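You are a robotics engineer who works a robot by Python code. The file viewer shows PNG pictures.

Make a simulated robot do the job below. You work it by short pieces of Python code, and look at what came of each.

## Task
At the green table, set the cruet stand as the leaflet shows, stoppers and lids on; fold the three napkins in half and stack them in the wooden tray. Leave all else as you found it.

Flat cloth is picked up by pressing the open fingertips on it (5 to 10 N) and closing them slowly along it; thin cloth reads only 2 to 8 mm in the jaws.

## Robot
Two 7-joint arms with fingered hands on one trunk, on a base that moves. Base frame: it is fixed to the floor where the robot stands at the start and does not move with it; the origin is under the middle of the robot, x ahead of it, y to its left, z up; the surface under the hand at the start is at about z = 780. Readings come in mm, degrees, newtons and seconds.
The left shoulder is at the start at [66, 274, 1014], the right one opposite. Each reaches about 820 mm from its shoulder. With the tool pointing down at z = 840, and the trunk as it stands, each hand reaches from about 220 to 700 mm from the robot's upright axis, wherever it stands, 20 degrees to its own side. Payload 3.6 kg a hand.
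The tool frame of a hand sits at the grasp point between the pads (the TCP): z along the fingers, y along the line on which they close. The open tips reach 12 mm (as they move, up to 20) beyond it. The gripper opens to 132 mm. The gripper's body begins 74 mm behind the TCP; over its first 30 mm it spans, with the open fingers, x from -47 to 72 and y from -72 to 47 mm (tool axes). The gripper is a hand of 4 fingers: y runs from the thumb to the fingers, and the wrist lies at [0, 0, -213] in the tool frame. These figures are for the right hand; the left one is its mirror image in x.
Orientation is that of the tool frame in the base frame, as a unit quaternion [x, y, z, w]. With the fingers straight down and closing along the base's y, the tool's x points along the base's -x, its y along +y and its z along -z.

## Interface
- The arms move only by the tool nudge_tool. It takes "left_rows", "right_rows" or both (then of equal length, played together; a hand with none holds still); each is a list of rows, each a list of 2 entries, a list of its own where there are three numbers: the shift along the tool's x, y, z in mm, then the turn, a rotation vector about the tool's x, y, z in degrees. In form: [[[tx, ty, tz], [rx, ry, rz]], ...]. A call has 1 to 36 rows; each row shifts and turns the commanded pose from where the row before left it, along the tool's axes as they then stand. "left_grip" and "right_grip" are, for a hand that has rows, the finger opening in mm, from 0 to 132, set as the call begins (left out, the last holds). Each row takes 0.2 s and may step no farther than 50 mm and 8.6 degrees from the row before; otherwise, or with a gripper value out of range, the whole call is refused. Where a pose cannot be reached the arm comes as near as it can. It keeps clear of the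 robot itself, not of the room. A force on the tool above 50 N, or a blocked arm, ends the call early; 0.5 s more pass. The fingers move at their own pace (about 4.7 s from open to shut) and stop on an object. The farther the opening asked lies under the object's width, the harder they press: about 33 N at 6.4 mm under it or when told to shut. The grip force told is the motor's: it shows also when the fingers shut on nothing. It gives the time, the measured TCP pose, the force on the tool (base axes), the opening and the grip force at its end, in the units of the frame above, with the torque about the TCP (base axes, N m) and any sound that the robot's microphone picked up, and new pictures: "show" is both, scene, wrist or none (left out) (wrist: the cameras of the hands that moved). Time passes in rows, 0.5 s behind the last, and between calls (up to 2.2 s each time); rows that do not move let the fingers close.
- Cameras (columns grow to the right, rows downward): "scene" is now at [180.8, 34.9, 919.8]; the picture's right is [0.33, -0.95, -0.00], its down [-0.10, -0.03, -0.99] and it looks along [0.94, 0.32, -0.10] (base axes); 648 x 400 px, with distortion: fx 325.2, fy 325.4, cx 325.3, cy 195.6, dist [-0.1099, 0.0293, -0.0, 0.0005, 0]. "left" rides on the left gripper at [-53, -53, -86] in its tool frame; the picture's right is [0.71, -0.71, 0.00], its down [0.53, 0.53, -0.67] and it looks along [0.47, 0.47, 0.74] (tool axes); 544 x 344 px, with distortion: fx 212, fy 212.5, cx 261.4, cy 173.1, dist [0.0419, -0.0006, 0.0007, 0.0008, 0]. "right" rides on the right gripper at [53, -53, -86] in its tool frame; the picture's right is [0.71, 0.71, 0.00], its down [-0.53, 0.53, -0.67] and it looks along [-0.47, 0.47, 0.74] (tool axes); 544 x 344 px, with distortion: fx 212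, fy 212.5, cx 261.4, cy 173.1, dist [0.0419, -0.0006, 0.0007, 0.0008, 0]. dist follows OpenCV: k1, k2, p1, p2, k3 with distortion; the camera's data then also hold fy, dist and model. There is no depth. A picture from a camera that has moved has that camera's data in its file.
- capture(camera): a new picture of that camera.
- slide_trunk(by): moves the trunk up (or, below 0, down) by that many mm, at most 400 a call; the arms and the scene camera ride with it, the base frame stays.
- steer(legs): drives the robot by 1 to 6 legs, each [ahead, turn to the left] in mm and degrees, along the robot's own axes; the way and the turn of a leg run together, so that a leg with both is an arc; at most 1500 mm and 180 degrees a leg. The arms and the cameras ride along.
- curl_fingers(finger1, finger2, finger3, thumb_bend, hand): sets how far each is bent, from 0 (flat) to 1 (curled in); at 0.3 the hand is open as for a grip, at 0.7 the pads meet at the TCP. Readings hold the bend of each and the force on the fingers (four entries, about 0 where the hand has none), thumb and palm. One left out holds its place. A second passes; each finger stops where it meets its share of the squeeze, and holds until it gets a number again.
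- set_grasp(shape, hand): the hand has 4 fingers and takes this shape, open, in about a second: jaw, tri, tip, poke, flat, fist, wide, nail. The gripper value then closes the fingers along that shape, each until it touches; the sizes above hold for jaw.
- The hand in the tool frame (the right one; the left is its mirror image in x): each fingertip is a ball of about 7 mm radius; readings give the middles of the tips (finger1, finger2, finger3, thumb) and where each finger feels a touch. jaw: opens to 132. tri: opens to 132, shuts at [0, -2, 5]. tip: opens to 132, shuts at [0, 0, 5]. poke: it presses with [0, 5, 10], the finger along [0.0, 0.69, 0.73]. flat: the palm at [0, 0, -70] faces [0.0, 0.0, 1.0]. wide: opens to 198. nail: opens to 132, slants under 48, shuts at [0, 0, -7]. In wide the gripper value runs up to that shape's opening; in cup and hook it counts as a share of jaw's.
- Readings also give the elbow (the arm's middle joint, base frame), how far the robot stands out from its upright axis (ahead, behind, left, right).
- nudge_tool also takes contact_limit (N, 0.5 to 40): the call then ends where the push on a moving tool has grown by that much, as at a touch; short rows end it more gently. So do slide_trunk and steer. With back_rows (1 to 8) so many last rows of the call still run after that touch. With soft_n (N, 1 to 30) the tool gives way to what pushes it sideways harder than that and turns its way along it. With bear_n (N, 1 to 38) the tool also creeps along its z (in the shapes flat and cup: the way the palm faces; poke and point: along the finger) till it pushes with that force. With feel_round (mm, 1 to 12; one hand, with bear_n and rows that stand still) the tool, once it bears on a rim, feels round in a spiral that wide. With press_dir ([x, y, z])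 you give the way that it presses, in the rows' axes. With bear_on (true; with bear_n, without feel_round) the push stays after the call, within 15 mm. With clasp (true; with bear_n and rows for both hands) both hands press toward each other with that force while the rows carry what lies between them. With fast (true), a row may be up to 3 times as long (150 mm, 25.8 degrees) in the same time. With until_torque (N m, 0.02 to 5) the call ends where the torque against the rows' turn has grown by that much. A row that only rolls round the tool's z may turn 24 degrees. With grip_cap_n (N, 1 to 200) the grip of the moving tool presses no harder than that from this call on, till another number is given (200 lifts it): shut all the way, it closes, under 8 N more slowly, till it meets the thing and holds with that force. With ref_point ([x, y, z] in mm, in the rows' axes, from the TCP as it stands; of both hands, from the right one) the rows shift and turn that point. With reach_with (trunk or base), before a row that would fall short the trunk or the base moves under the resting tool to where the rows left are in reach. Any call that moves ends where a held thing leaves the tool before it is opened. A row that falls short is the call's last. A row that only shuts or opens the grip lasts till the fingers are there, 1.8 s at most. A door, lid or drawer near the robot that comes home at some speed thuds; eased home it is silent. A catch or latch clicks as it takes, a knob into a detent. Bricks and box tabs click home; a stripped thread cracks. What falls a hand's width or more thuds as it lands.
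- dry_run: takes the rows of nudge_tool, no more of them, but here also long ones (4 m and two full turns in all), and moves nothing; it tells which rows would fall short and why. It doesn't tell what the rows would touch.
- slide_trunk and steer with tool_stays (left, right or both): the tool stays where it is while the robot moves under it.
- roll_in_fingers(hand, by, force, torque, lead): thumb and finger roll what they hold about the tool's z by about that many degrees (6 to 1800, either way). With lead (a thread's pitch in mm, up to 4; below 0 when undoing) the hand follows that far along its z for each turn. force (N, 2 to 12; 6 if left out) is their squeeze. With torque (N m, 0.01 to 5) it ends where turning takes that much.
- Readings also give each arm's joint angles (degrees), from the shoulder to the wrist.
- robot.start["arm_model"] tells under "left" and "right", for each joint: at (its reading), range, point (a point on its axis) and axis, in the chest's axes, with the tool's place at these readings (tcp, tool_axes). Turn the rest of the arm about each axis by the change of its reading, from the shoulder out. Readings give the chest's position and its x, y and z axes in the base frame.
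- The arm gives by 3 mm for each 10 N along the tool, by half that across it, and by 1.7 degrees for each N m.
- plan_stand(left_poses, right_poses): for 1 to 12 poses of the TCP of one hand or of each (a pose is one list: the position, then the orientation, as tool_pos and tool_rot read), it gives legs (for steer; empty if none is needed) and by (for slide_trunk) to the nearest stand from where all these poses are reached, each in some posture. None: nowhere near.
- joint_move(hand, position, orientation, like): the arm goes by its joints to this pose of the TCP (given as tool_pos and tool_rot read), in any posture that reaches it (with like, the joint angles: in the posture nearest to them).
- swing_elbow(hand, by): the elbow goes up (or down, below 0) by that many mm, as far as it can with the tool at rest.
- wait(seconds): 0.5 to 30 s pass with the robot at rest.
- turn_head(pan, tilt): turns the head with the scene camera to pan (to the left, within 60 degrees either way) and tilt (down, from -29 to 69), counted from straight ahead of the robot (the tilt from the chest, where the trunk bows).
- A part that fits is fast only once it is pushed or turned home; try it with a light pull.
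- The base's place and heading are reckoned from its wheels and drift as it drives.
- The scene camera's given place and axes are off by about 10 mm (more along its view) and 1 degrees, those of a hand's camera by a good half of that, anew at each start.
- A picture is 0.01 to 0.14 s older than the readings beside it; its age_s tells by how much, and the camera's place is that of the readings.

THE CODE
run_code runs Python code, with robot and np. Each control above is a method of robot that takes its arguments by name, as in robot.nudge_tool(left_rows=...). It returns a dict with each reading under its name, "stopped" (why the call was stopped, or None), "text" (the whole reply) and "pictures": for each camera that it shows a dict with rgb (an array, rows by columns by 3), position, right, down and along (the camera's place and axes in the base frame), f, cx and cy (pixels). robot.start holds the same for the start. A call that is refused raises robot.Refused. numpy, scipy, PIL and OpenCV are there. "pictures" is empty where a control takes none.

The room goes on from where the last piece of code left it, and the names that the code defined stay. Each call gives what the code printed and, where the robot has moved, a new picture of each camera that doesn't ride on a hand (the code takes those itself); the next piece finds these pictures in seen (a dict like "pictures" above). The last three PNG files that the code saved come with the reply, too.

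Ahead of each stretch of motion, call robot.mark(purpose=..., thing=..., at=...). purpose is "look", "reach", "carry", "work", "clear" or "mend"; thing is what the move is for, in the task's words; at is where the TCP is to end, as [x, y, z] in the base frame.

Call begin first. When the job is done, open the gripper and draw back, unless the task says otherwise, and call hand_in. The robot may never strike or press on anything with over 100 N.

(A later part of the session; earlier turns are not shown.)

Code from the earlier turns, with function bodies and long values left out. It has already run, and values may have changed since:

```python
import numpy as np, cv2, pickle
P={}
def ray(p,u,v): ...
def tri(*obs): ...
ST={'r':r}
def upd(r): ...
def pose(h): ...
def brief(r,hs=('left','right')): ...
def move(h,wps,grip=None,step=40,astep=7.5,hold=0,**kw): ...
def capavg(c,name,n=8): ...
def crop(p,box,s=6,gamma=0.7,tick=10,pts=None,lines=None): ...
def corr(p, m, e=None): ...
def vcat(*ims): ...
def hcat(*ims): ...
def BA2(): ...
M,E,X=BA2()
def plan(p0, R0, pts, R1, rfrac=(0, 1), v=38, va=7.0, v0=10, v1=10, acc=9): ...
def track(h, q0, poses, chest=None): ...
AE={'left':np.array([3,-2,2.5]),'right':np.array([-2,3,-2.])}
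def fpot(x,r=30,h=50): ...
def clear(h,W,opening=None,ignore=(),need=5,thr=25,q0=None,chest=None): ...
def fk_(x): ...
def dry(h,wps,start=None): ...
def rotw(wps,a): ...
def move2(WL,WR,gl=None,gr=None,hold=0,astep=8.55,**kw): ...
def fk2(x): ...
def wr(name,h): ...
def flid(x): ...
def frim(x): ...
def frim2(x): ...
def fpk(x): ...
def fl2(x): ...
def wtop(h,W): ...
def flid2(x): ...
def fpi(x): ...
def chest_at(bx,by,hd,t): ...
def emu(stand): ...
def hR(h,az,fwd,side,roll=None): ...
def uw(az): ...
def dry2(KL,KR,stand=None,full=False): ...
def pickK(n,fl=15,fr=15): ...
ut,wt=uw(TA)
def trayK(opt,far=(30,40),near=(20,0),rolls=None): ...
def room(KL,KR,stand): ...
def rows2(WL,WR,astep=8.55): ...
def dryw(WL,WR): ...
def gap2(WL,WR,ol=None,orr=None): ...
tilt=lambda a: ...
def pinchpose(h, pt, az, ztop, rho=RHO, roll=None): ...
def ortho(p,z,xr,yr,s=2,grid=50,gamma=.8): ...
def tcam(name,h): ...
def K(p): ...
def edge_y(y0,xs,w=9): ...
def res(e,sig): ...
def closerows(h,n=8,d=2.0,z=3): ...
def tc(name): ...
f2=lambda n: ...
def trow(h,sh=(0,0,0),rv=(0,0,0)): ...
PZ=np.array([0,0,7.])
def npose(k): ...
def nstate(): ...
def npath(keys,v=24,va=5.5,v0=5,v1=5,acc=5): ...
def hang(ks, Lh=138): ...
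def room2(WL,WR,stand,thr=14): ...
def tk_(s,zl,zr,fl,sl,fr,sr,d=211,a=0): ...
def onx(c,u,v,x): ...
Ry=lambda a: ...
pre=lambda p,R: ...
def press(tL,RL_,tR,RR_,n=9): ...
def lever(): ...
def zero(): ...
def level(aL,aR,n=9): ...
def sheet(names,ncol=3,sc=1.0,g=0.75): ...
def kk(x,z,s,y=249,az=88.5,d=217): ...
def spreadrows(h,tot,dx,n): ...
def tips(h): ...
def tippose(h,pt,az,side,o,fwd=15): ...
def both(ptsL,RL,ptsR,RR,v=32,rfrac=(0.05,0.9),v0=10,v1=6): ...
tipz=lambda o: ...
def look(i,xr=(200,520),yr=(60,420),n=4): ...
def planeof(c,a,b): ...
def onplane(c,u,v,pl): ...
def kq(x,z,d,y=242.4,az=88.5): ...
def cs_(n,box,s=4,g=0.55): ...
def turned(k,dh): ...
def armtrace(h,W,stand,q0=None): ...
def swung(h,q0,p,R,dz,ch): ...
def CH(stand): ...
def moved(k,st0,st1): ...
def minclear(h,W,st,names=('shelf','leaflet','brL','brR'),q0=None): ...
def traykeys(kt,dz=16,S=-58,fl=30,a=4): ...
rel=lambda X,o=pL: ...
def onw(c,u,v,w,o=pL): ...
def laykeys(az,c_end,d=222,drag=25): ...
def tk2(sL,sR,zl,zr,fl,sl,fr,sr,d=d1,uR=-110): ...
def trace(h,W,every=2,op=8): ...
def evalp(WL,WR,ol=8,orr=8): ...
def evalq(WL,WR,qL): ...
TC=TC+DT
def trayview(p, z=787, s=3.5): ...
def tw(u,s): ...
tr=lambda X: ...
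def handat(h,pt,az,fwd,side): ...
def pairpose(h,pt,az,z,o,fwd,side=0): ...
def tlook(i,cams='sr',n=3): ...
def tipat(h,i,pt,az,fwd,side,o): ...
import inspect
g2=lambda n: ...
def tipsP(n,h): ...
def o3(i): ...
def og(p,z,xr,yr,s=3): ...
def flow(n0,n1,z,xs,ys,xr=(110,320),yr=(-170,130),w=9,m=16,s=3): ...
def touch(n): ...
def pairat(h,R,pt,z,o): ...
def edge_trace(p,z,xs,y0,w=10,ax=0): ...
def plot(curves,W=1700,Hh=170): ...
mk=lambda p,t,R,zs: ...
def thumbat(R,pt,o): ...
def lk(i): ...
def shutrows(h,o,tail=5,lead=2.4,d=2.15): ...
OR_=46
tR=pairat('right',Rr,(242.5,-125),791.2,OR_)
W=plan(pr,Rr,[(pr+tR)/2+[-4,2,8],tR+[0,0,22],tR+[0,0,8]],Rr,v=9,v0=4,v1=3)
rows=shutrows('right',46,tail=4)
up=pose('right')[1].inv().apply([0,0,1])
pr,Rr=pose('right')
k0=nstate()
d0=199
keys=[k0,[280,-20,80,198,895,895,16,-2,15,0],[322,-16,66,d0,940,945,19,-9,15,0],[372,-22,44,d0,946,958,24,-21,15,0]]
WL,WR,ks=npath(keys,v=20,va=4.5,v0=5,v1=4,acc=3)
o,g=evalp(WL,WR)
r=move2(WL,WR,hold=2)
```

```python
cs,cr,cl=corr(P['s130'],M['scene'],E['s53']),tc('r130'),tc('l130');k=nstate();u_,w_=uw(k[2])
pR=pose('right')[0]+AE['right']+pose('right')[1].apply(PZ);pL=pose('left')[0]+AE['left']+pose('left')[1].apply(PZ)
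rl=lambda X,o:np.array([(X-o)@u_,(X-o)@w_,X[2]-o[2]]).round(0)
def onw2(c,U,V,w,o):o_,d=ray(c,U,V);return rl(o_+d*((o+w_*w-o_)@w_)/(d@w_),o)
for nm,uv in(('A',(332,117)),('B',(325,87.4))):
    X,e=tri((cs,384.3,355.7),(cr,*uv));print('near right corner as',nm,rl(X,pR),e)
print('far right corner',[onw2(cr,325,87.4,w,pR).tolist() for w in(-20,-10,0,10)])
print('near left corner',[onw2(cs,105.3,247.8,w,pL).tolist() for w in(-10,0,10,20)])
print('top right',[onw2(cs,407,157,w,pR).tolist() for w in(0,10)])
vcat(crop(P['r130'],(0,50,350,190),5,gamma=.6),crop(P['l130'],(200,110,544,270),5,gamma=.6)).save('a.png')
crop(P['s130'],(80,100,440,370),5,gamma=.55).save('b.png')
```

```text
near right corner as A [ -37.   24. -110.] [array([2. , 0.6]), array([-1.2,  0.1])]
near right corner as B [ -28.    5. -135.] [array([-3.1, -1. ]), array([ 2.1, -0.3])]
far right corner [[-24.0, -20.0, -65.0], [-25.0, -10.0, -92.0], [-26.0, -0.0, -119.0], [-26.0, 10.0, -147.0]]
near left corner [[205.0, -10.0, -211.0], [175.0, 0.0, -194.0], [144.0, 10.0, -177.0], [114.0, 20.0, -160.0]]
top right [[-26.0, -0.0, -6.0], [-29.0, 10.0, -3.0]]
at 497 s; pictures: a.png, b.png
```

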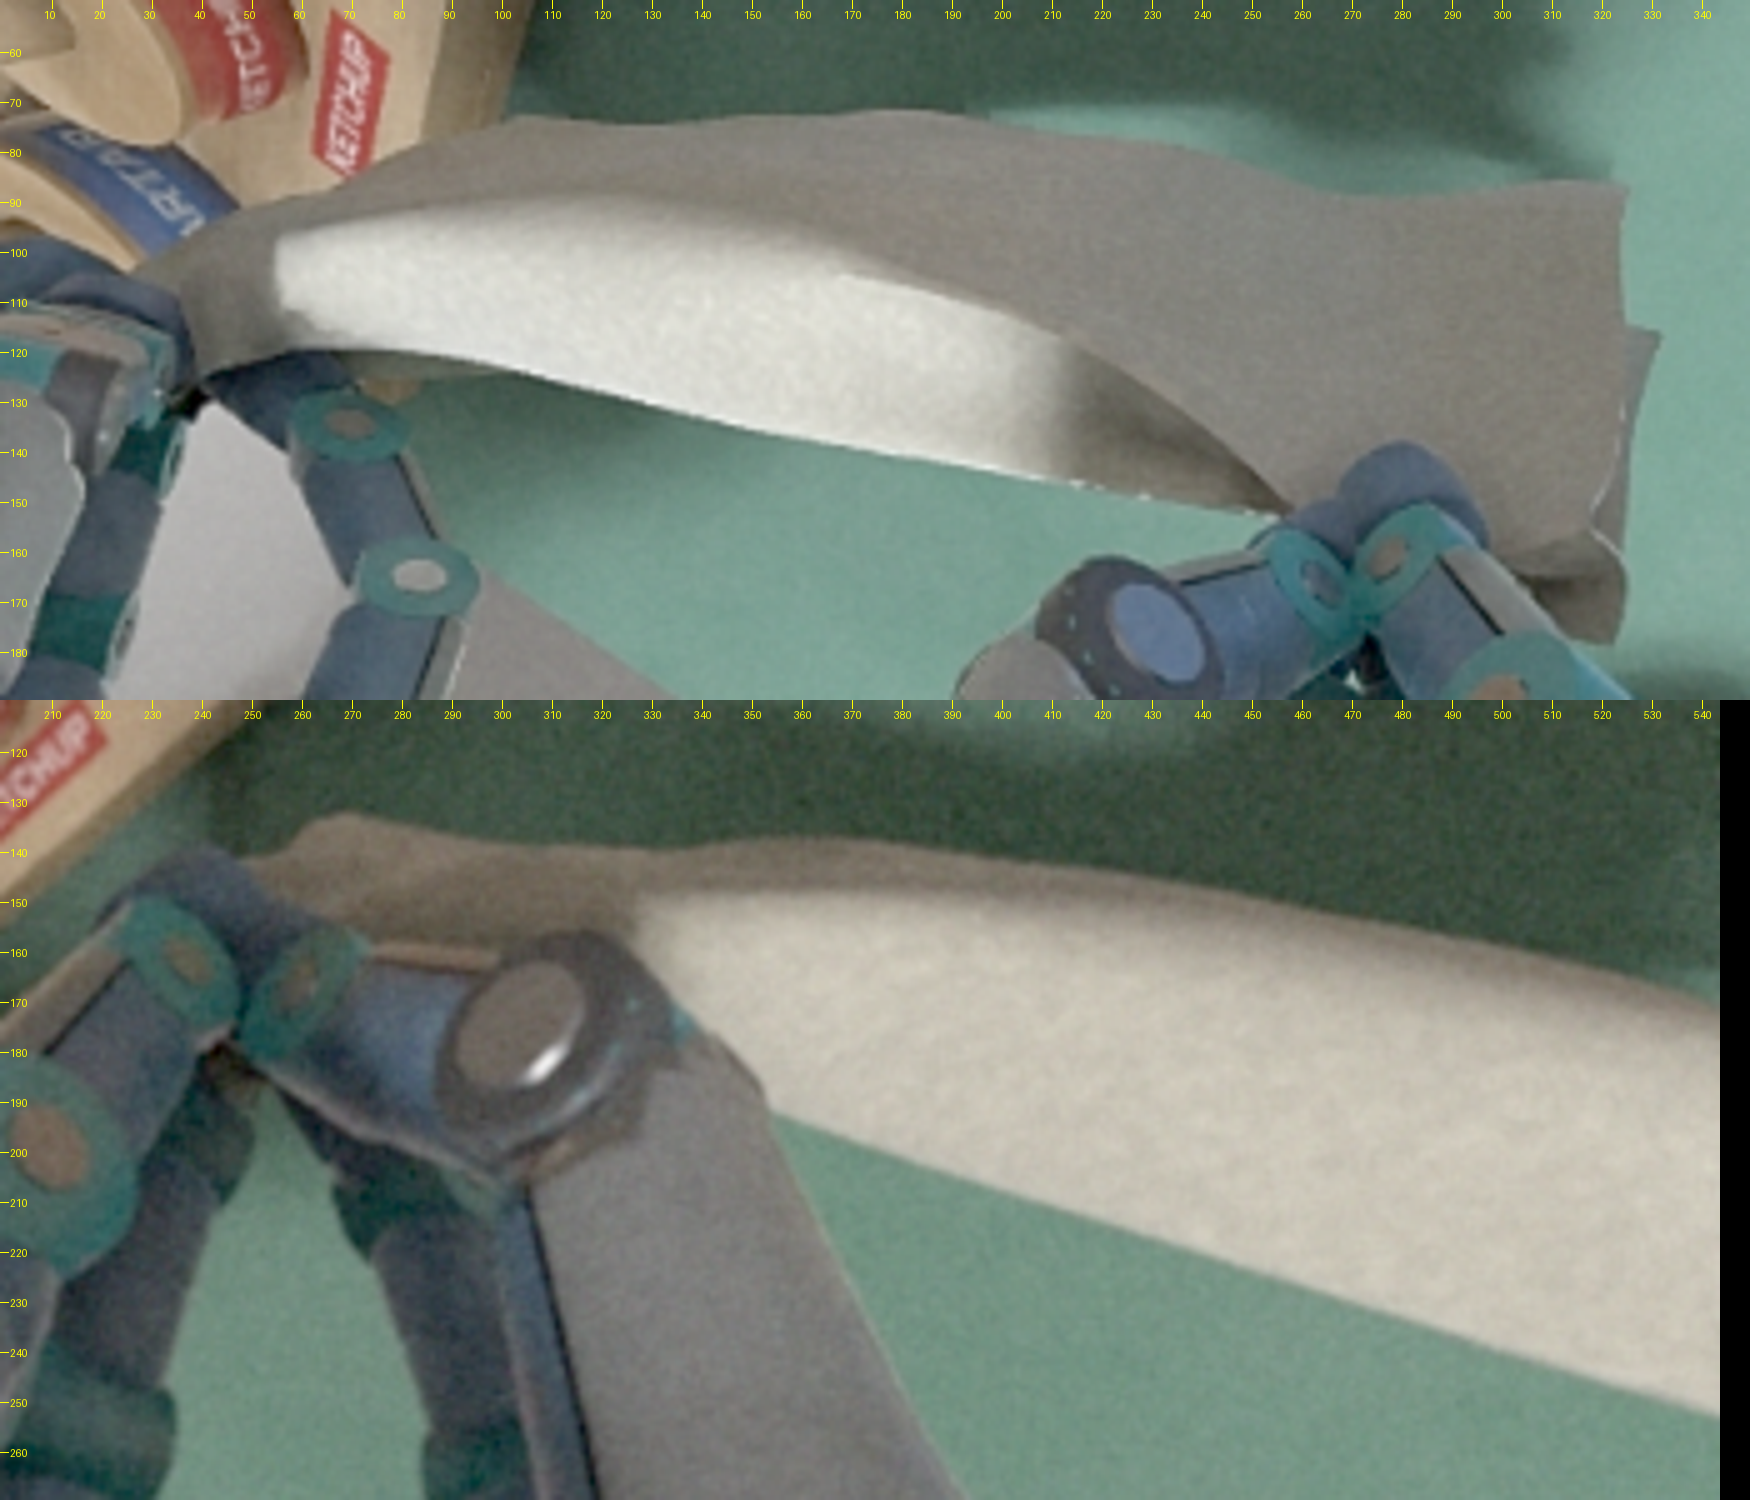

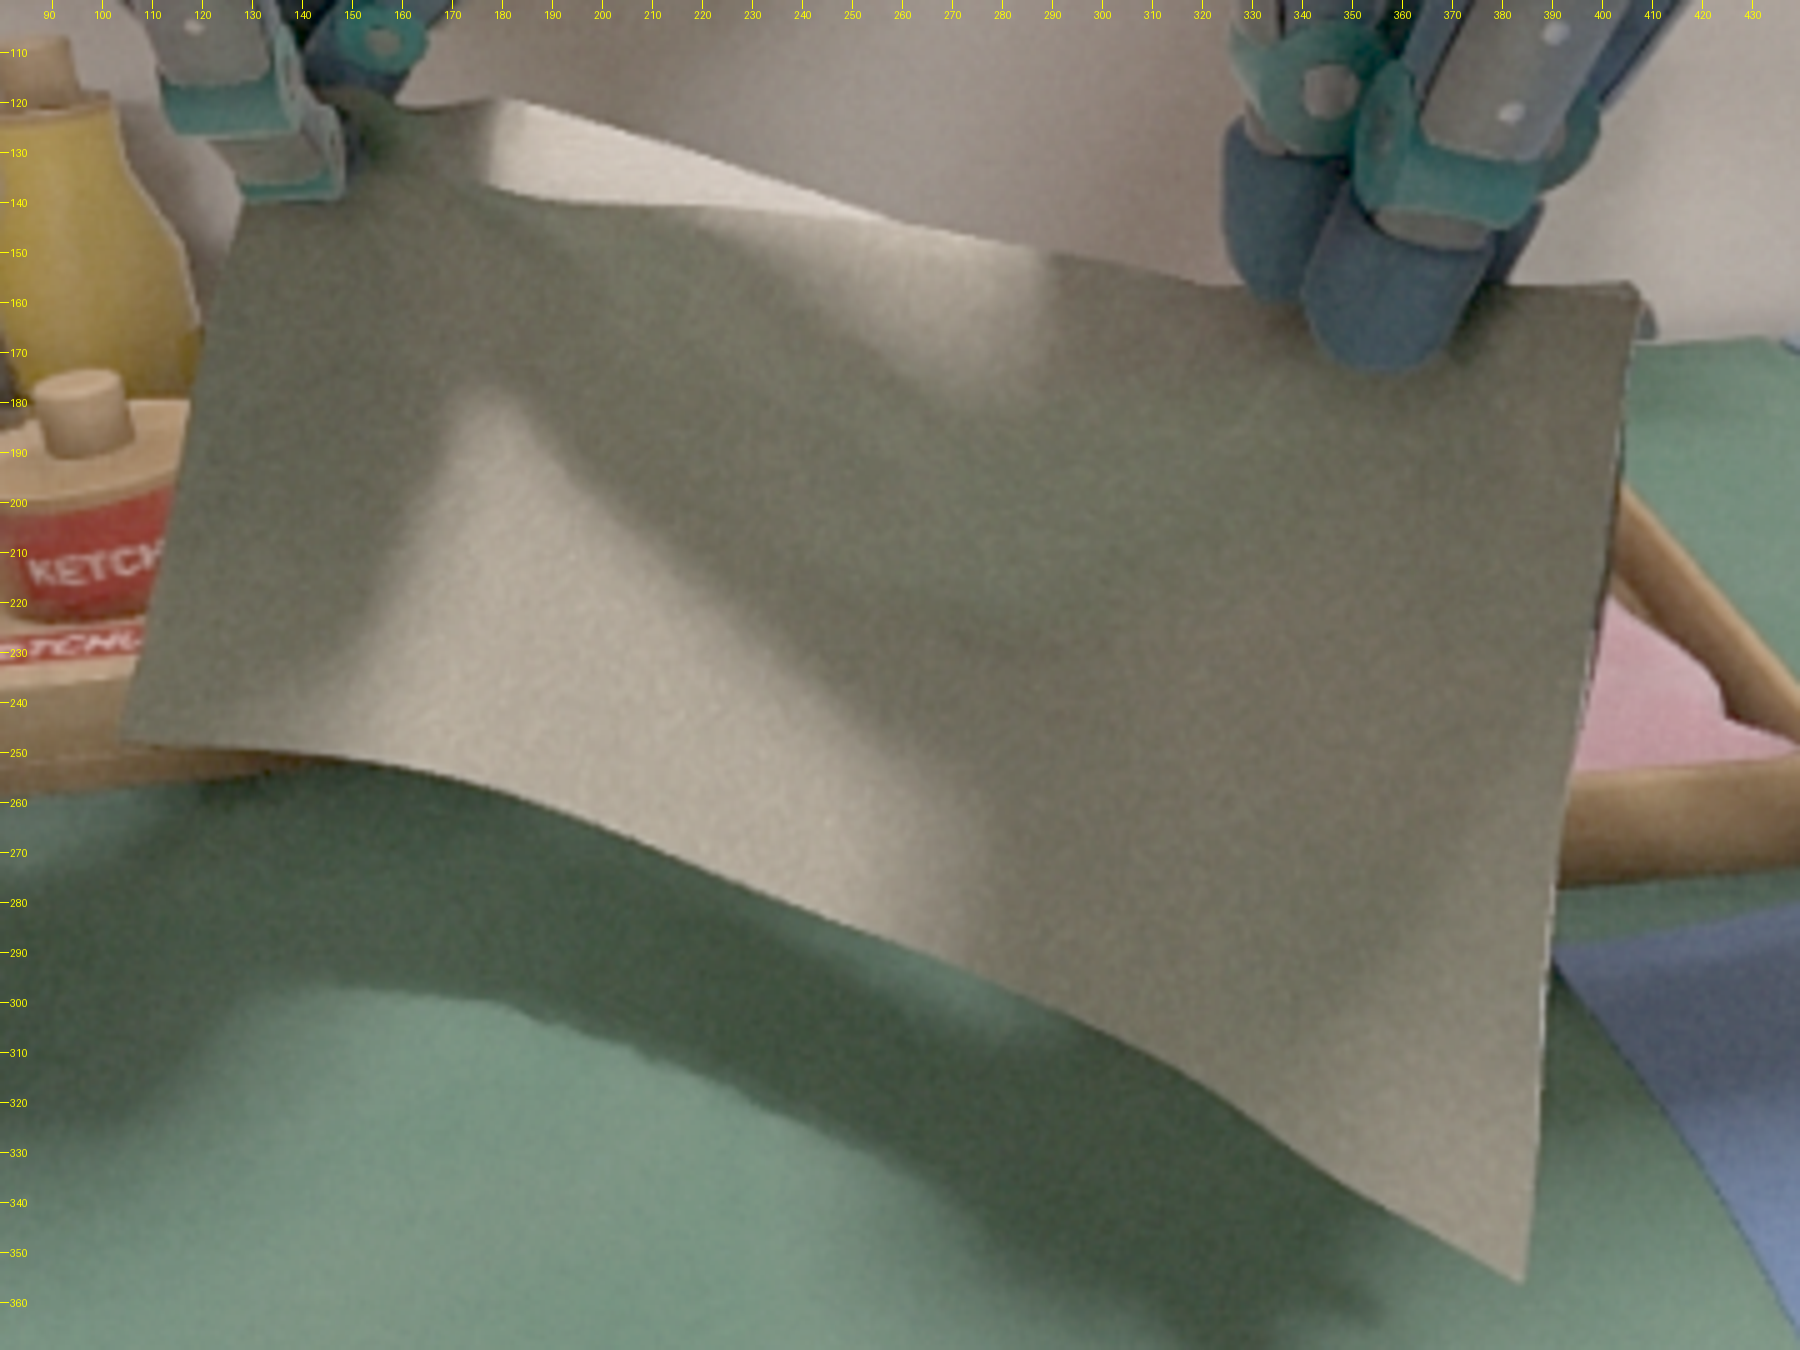

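```python
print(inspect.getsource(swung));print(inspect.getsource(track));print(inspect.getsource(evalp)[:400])
d0=200;U=-97;k0=nstate()
def evalq(WL,WR,qL=None):
    old=ST['r']['left_joint angles']
    if qL is not None:ST['r']['left_joint angles']=list(qL)
    try:return evalp(WL,WR)
    finally:ST['r']['left_joint angles']=old
ch=(np.array(ST['r']['chest position']),np.array(ST['r']['chest axes']))
for fl,sl in((38,-58),(44,-50),(48,-42),(42,-62)):
    keys=[k0,[450,-125,16,d0,941,955,(24+fl)/2+4,(sl-21)/2-4,19,-2],tk2(-40,-45,936,942,fl,sl,24,-4,d0,U),tk2(-68,-68,931,933,fl,sl,24,-4,d0,U)]
    WL,WR,ks=npath(keys,v=22,va=4.5,v0=4,v1=3,acc=3)
    for dz in(-100,-150):
        q=swung('left',np.array(ST['r']['left_joint angles']),*pose('left'),dz,ch)
        print((fl,sl),dz,len(WL),*evalq(WL,WR,q),hang(ks,120))
```

```text
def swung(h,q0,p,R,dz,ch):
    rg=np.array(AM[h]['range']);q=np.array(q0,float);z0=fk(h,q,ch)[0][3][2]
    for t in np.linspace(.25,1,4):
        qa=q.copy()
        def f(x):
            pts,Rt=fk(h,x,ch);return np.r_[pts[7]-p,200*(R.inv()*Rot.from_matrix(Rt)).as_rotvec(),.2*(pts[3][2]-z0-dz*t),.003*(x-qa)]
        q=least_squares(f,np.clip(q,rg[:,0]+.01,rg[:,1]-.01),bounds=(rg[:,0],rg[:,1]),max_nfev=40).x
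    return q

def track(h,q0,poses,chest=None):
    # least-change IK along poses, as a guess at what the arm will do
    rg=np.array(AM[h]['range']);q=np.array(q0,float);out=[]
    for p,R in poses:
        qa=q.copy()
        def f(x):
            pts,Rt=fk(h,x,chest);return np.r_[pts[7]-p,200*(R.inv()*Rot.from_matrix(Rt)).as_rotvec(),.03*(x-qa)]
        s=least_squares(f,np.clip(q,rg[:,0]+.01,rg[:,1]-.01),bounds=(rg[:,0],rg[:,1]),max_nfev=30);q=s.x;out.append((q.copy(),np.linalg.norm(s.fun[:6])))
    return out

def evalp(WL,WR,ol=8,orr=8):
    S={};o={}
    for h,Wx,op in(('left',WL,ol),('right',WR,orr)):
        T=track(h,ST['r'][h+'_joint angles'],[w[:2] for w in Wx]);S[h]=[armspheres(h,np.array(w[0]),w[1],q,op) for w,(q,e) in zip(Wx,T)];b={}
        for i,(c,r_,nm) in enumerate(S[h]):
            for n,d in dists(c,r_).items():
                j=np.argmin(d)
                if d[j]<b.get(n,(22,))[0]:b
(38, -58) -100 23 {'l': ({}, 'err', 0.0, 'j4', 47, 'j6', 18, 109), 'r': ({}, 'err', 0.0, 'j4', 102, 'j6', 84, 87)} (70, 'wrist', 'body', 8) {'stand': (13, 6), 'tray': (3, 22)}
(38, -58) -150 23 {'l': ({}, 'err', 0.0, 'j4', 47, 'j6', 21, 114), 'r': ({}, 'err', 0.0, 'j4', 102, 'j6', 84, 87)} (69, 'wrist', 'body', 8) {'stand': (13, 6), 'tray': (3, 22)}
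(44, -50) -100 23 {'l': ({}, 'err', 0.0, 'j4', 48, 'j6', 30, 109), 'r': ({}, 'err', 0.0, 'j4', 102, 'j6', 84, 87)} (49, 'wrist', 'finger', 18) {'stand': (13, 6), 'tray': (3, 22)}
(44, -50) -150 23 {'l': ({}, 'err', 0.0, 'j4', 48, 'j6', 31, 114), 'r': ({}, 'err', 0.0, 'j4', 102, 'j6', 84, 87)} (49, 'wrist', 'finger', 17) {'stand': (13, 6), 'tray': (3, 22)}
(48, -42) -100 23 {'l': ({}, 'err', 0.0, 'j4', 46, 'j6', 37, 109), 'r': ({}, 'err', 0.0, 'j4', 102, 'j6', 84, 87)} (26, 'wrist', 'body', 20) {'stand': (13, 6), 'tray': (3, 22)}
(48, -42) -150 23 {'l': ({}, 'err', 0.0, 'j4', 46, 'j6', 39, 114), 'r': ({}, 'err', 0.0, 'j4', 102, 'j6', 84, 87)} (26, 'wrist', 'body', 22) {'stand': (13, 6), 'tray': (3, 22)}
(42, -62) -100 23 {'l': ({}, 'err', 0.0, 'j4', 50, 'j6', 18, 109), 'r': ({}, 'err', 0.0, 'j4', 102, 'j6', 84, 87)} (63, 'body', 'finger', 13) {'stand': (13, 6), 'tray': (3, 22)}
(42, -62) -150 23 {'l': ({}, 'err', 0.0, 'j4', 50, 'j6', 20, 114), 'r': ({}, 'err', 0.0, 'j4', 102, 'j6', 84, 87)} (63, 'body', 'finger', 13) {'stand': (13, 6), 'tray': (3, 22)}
at 497 s; pictures: none, as the robot has not moved
```

```python
fl,sl=42,-54
keysC=lambda k0:[k0,[445,-128,15,d0,943,956,37,-41,19,-2],tk2(-40,-45,938,944,fl,sl,24,-4,d0,U),tk2(-68,-68,934,935,fl,sl,24,-4,d0,U)]
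def keysS(k0):return [k0,tk2(-52,-52,921,921,fl,-53,24,-5,d0,U),tk2(-28,-28,902,902,fl,-51,23,-7,d0,U),tk2(-3,-3,880,880,fl,-48,22,-9,d0,U),tk2(35,35,840,838,fl,-42,20,-12,d0,U),tk2(50,50,823,819,fl-1,-38,19,-13,d0,U),tk2(58,58,812,806,fl-2,-35,18,-14,d0,U)]
WL,WR,ks=npath(keysC(k0),v=22,va=4.5,v0=4,v1=3,acc=3);WL2,WR2,ks2=npath(keysS(ks[-1]),v=13,va=4,v0=4,v1=3,acc=3)
q=swung('left',np.array(ST['r']['left_joint angles']),*pose('left'),-110,ch)
o,g=evalq(WL+WL2,WR+WR2,q);print(len(WL),len(WL2),o,g,hang(ks,120))
ok=g[0]>20 and min([v[0] for h in 'lr' for v in o[h][0].values()]+[99])>3
print(dry2(WL[3::4]+WL2[2::3]+WL2[-1:],WR[3::4]+WR2[2::3]+WR2[-1:]))
assert ok
robot.mark(purpose='carry',thing='white napkin',at=[round(float(v)) for v in WL2[-1][0]])
r=upd(robot.swing_elbow(hand='left',by=-110));brief(r,['left'])
WL,WR,ks=npath(keysC(nstate()),v=22,va=4.5,v0=4,v1=3,acc=3);o,g=evalp(WL,WR);print(o,g)
assert g[0]>20 and o['l'][0].get('shelf',(99,))[0]>=15 and dryw(WL,WR)
r=move2(WL[:13],WR[:13]);WLr,WRr=WL[13:],WR[13:];o,g=evalp(WLr,WRr);print(o,g);trace('left',WLr,3)
```

```text
23 17 {'l': ({'tray': (-8, 'finger', 39), 'table': (13, 'finger', 39)}, 'err', 0.0, 'j4', 49, 'j6', 26, 111), 'r': ({'tray': (-5, 'finger', 39), 'table': (17, 'finger', 39)}, 'err', 0.0, 'j4', 74, 'j6', 84, 88)} (32, 'wrist', 'body', 37) {'stand': (14, 6), 'tray': (6, 22)}
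every row is in reach
Traceback (most recent call last):
  File "code266", line 9, in <module>
    assert ok
           ^^
AssertionError
at 500 s; pictures: scene
```

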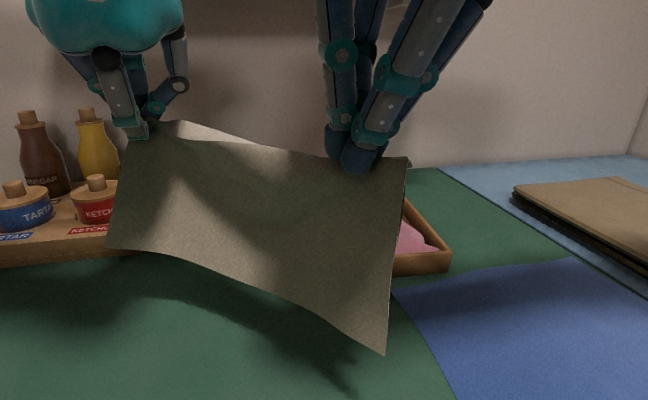

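```python
robot.mark(purpose='carry',thing='white napkin',at=[636,-135,828])
r=upd(robot.swing_elbow(hand='left',by=-110));brief(r,['left'])
WL,WR,ks=npath(keysC(nstate()),v=22,va=4.5,v0=4,v1=3,acc=3);o,g=evalp(WL,WR);print(len(WL),o,g)
assert g[0]>20 and o['l'][0].get('shelf',(99,))[0]>=15
r=move2(WL[:12],WR[:12]);WLr,WRr=WL[12:],WR[12:];o,g=evalp(WLr,WRr);print(o,g)
if g[0]>20 and o['l'][0].get('shelf',(99,))[0]>=18:
    r=move2(WLr,WRr,hold=2)
look(131,None,n=1);print(nstate().round(1))
```

```text
t 501.3 stopped None
left [436.0, 47.2, 948.8] [-0.029, 0.962, 0.015, 0.272] F [2.5, -0.3, -0.1] T [0.01, 0.34, 0.06] open 0.0 g 15.0 ff [0.0, 0.1, 0.0, 0.0, 0.0, 0.1] q [77.0, 41.5, -58.8, 122.2, -122.5, 111.1, 11.9] elb [380.2, 316.0, 1077.2]
23 {'l': ({}, 'err', 0.0, 'j4', 49, 'j6', 26, 110), 'r': ({}, 'err', 0.0, 'j4', 102, 'j6', 84, 87)} (58, 'wrist', 'finger', 17)
t 505.2 stopped None
left [542.2, -109.8, 943.7] [0.135, 0.879, -0.154, 0.43] F [2.2, -2.1, -1.8] T [0.07, 0.05, 0.12] open 0.0 g 15.0 ff [0.0, 0.1, 0.0, 0.0, 0.1, 0.1] q [82.1, 32.8, -73.0, 98.9, -148.1, 70.0, -2.0] elb [384.1, 262.1, 1081.0]
right [357.6, -161.2, 962.1] [-0.481, 0.86, -0.067, 0.156] F [0.1, 0.0, -0.3] T [-0.01, 0.0, 0.03] open 0.0 g 19.6 ff [0.1, 0.0, 0.0, 0.0, 0.0, 0.0] q [90.1, 44.7, -67.3, 118.7, 78.8, -87.3, -68.4] elb [207.0, -446.9, 1146.0]
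["left joints allow a turn about the tool's z of: [230.0, -200.0]", "right joints allow a turn about the tool's z of: [250.0, -100.0]"]
{'l': ({}, 'err', 0.0, 'j4', 49, 'j6', 24, 63), 'r': ({}, 'err', 0.0, 'j4', 102, 'j6', 85, 87)} (59, 'wrist', 'finger', 7)
t 508.6 stopped None
left [629.4, -241.3, 933.4] [0.214, 0.82, -0.295, 0.441] F [1.0, -2.9, -2.7] T [-0.09, -0.11, 0.15] open 0.0 g 15.6 ff [0.1, 0.0, 0.0, 0.0, 0.0, 0.0] q [85.7, 12.4, -75.4, 49.7, -135.5, 25.5, -25.2] elb [361.0, 152.1, 1066.1]
right [439.9, -225.2, 940.2] [-0.328, 0.921, -0.12, 0.173] F [0.2, 0.4, -0.8] T [-0.09, -0.03, 0.0] open 0.0 g 19.6 ff [0.0, 0.1, 0.1, 0.0, 0.0, 0.0] q [87.7, 44.8, -71.1, 104.8, 69.5, -86.3, -63.6] elb [206.0, -450.0, 1132.2]
["left joints allow a turn about the tool's z of: [230.0, -180.0]", "right joints allow a turn about the tool's z of: [250.0, -110.0]"]
[ 537.5 -235.2   -6.8  200.1  933.8  934.5   42.2  -53.8   24.    -3.8]
at 510 s; pictures: scene, h.png, s.png
```

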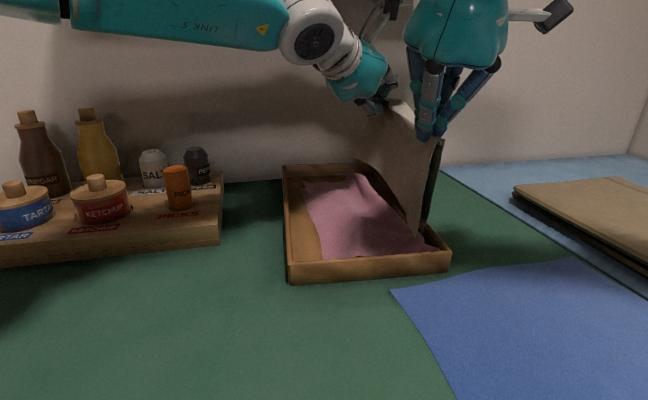

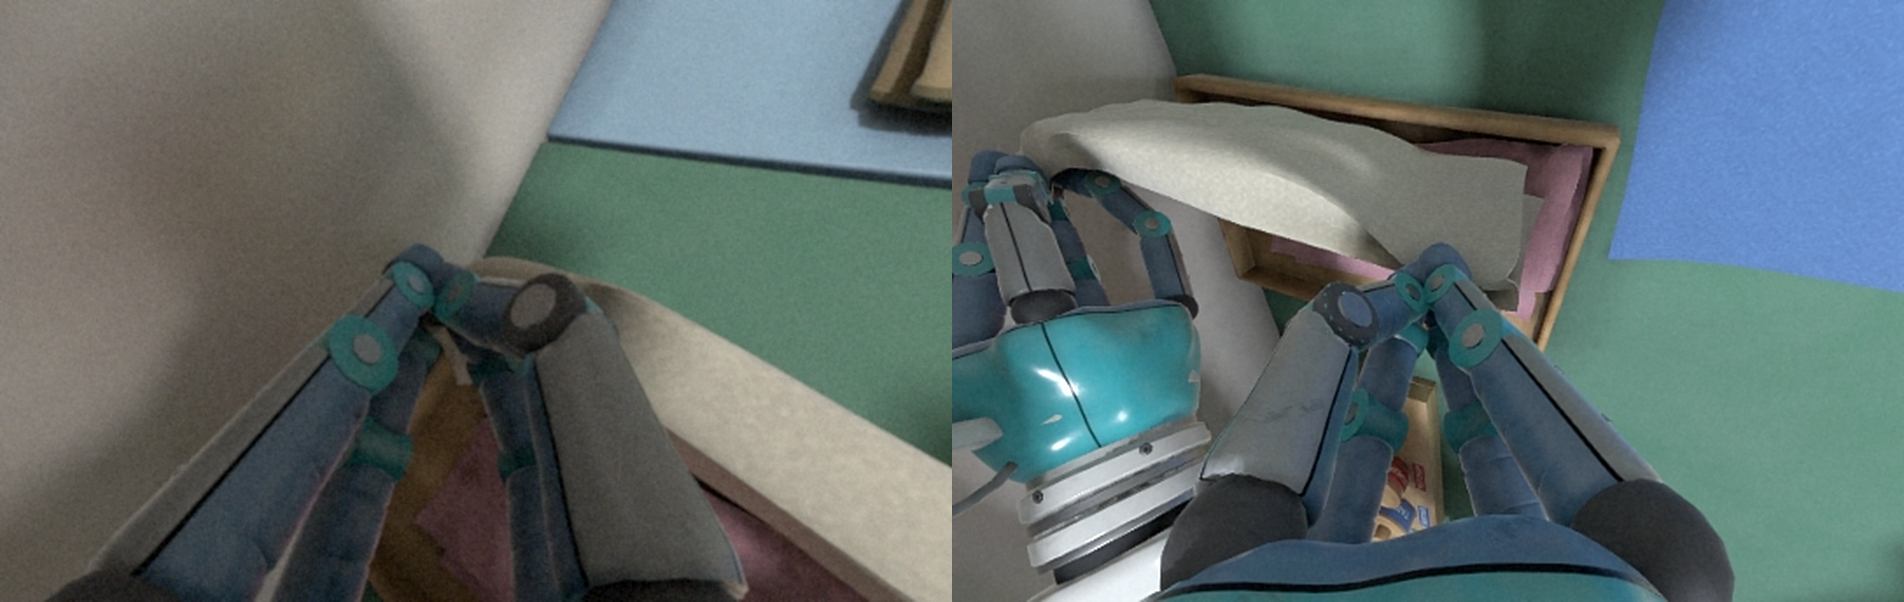

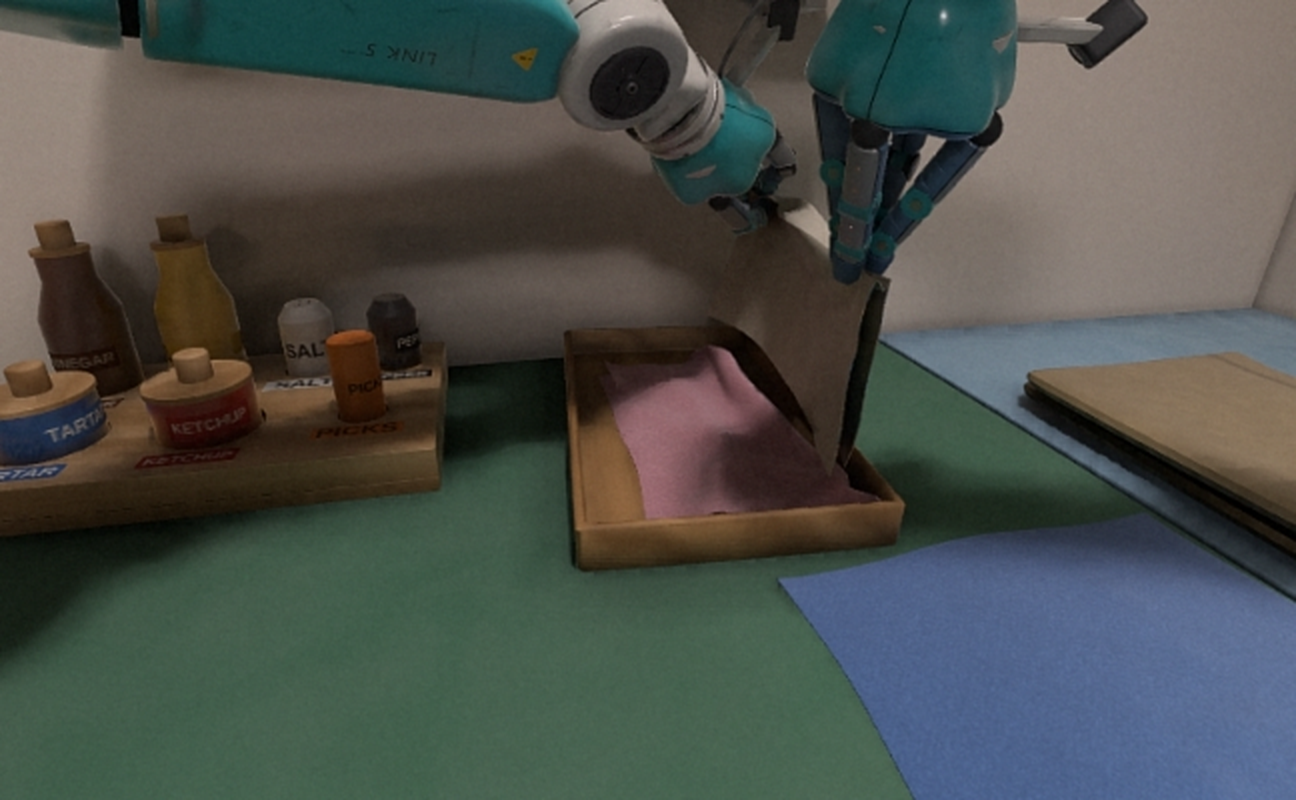

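```python
cs,cr,cl=corr(P['s131'],M['scene'],E['s53']),tc('r131'),tc('l131')
hcat(crop(P['s131'],(330,80,470,260),6,gamma=.5),crop(P['l131'],(210,160,320,320),6,gamma=.5)).save('a.png')
crop(P['r131'],(20,30,400,200),5,gamma=.6).save('b.png')
def onu(c,U,V,uu):o_,d=ray(c,U,V);return tr(o_+d*((TC+ut*uu-o_)@ut)/(d@ut))
X,e=tri((cs,414.7,236.5),(cr,337,112.5));print('lead near',tr(X),e)
X,e=tri((cs,422,233),(cr,328,94));print('trail near',tr(X),e)
X,e=tri((cs,354,158.5),(cl,263,220));print('lead far',tr(X),e)
print([onu(cs,354,158.5,uu).tolist() for uu in(110,125,140)])
```

```text
lead near [-120.6  -54.7  813.3] [array([1.2, 0.7]), array([-1.3,  1.2])]
trail near [-107.8  -69.4  809.1] [array([1.2, 0.7]), array([-1.3,  1.3])]
lead far [124.2 -37.3 825.1] [array([-0.5, -0.2]), array([ 0.7, -0.5])]
[[110.0, -34.8, 829.5], [125.0, -38.3, 824.6], [140.0, -41.9, 819.7]]
at 510 s; pictures: a.png, b.png
```

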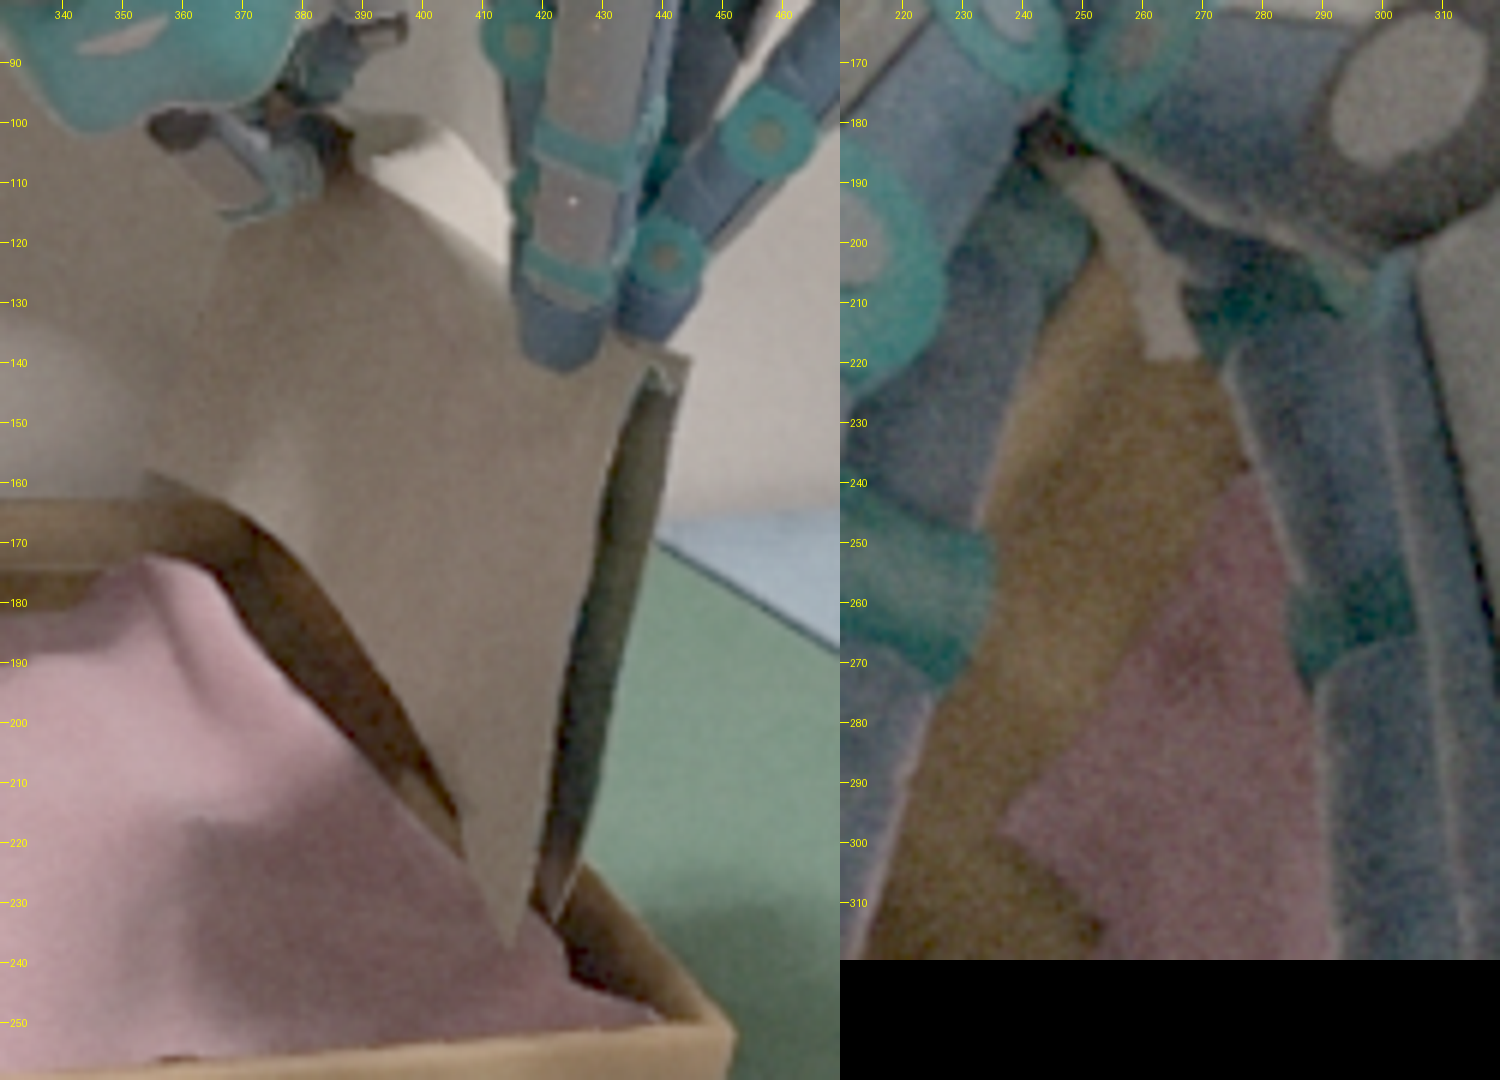

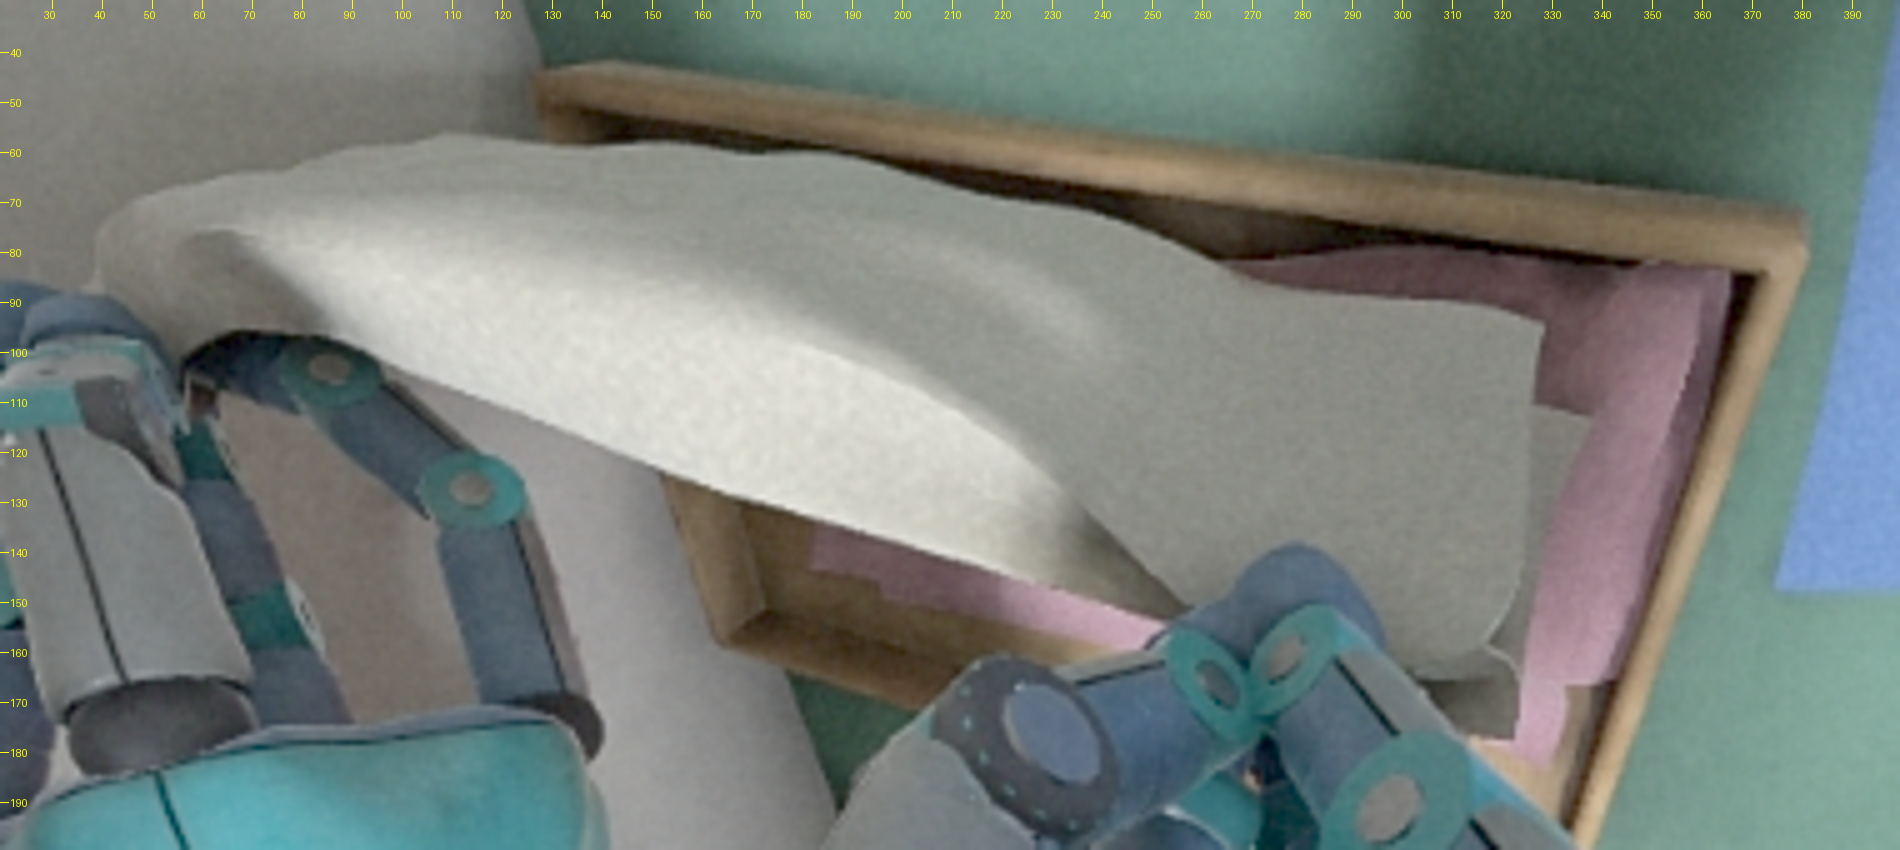

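```python
T=lambda sL,sR,zl,zr,fl_,sl_,fr,sr:tk2(sL,sR,zl,zr,fl_,sl_,fr,sr,d0,U)
keys=[nstate(),T(-79,-66,922,932,42,-54,24,-4),T(-75,-58,914,927,42,-54,24,-4),T(-52,-44,911,918,42,-52,24,-5),T(-28,-26,904,904,42,-50,23,-6),T(-2,-2,887,883,42,-47,22,-7),T(33,35,853,843,42,-41,20,-7),T(49,51,832,824,41,-37,19,-6),T(54,56,825,817,40,-35,18,-5)]
WL,WR,ks=npath(keys,v=13,va=4,v0=4,v1=3,acc=3);o,g=evalp(WL,WR);print(len(WL),o,g)
assert g[0]>20 and min([v[0] for h in 'lr' for v in o[h][0].values()]+[99])>1.5 and dryw(WL,WR)
robot.mark(purpose='carry',thing='white napkin',at=[round(float(v)) for v in WL[-1][0]])
r=move2(WL,WR,hold=1)
tlook(132,'sr',n=1);print(nstate().round(1))
```

```text
18 {'l': ({'tray': (0, 'finger', 17)}, 'err', 0.0, 'j4', 42, 'j6', 17, 29), 'r': ({'tray': (8, 'finger', 17)}, 'err', 0.0, 'j4', 81, 'j6', 82, 88)} (38, 'wrist', 'body', 14)
Traceback (most recent call last):
  File "code269", line 4, in <module>
    assert g[0]>20 and min([v[0] for h in 'lr' for v in o[h][0].values()]+[99])>1.5 and dryw(WL,WR)
           ^^^^^^^^^^^^^^^^^^^^^^^^^^^^^^^^^^^^^^^^^^^^^^^^^^^^^^^^^^^^^^^^^^^^^^^^^^^^^^^^^^^^^^^^
AssertionError
at 510 s; pictures: none, as the robot has not moved
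```

```python
keys[-3:]=[T(33,35,853,843,41,-37,20,-7),T(49,51,833,823,39,-28,19,-6),T(54,57,826,815,38,-24,19,-5)]
WL,WR,ks=npath(keys,v=13,va=4,v0=4,v1=3,acc=3);o,g=evalp(WL,WR);print(len(WL),o,g)
assert g[0]>15 and min([v[0] for h in 'lr' for v in o[h][0].values()]+[99])>2.5 and dryw(WL,WR)
robot.mark(purpose='carry',thing='white napkin',at=[round(float(v)) for v in WL[-1][0]])
r=move2(WL,WR,hold=1)
tlook(132,'sr',n=1);print(nstate().round(1))
```

```text
19 {'l': ({'tray': (6, 'finger', 18)}, 'err', 0.0, 'j4', 42, 'j6', 17, 37), 'r': ({'tray': (6, 'finger', 18)}, 'err', 0.0, 'j4', 82, 'j6', 82, 88)} (39, 'wrist', 'body', 14)
19 rows: every row is in reach
t 516.3 stopped None
left [642.6, -122.1, 827.6] [0.349, 0.859, -0.084, 0.365] F [1.4, -1.6, -1.4] T [0.03, 0.06, 0.05] open 0.0 g 14.7 ff [0.1, 0.1, 0.0, 0.1, 0.0, 0.0] q [85.4, 21.1, -90.3, 56.2, -119.6, 36.7, -48.3] elb [374.9, 196.9, 1070.9]
right [455.6, -101.8, 820.3] [-0.32, 0.932, -0.115, 0.129] F [0.7, 0.4, -0.4] T [-0.09, 0.05, -0.01] open 0.0 g 20.3 ff [0.0, 0.0, 0.0, 0.0, 0.0, 0.0] q [83.9, 17.7, -78.9, 82.1, 62.3, -83.2, -57.7] elb [252.9, -326.0, 1063.0]
["left joints allow a turn about the tool's z of: [130.0, -260.0]", "right joints allow a turn about the tool's z of: [230.0, -90.0]"]
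[ 551.6 -113.1   -7.4  198.6  826.1  814.4   38.   -24.1   19.2   -5.5]
at 520 s; pictures: scene, h.png, s.png, o.png
```

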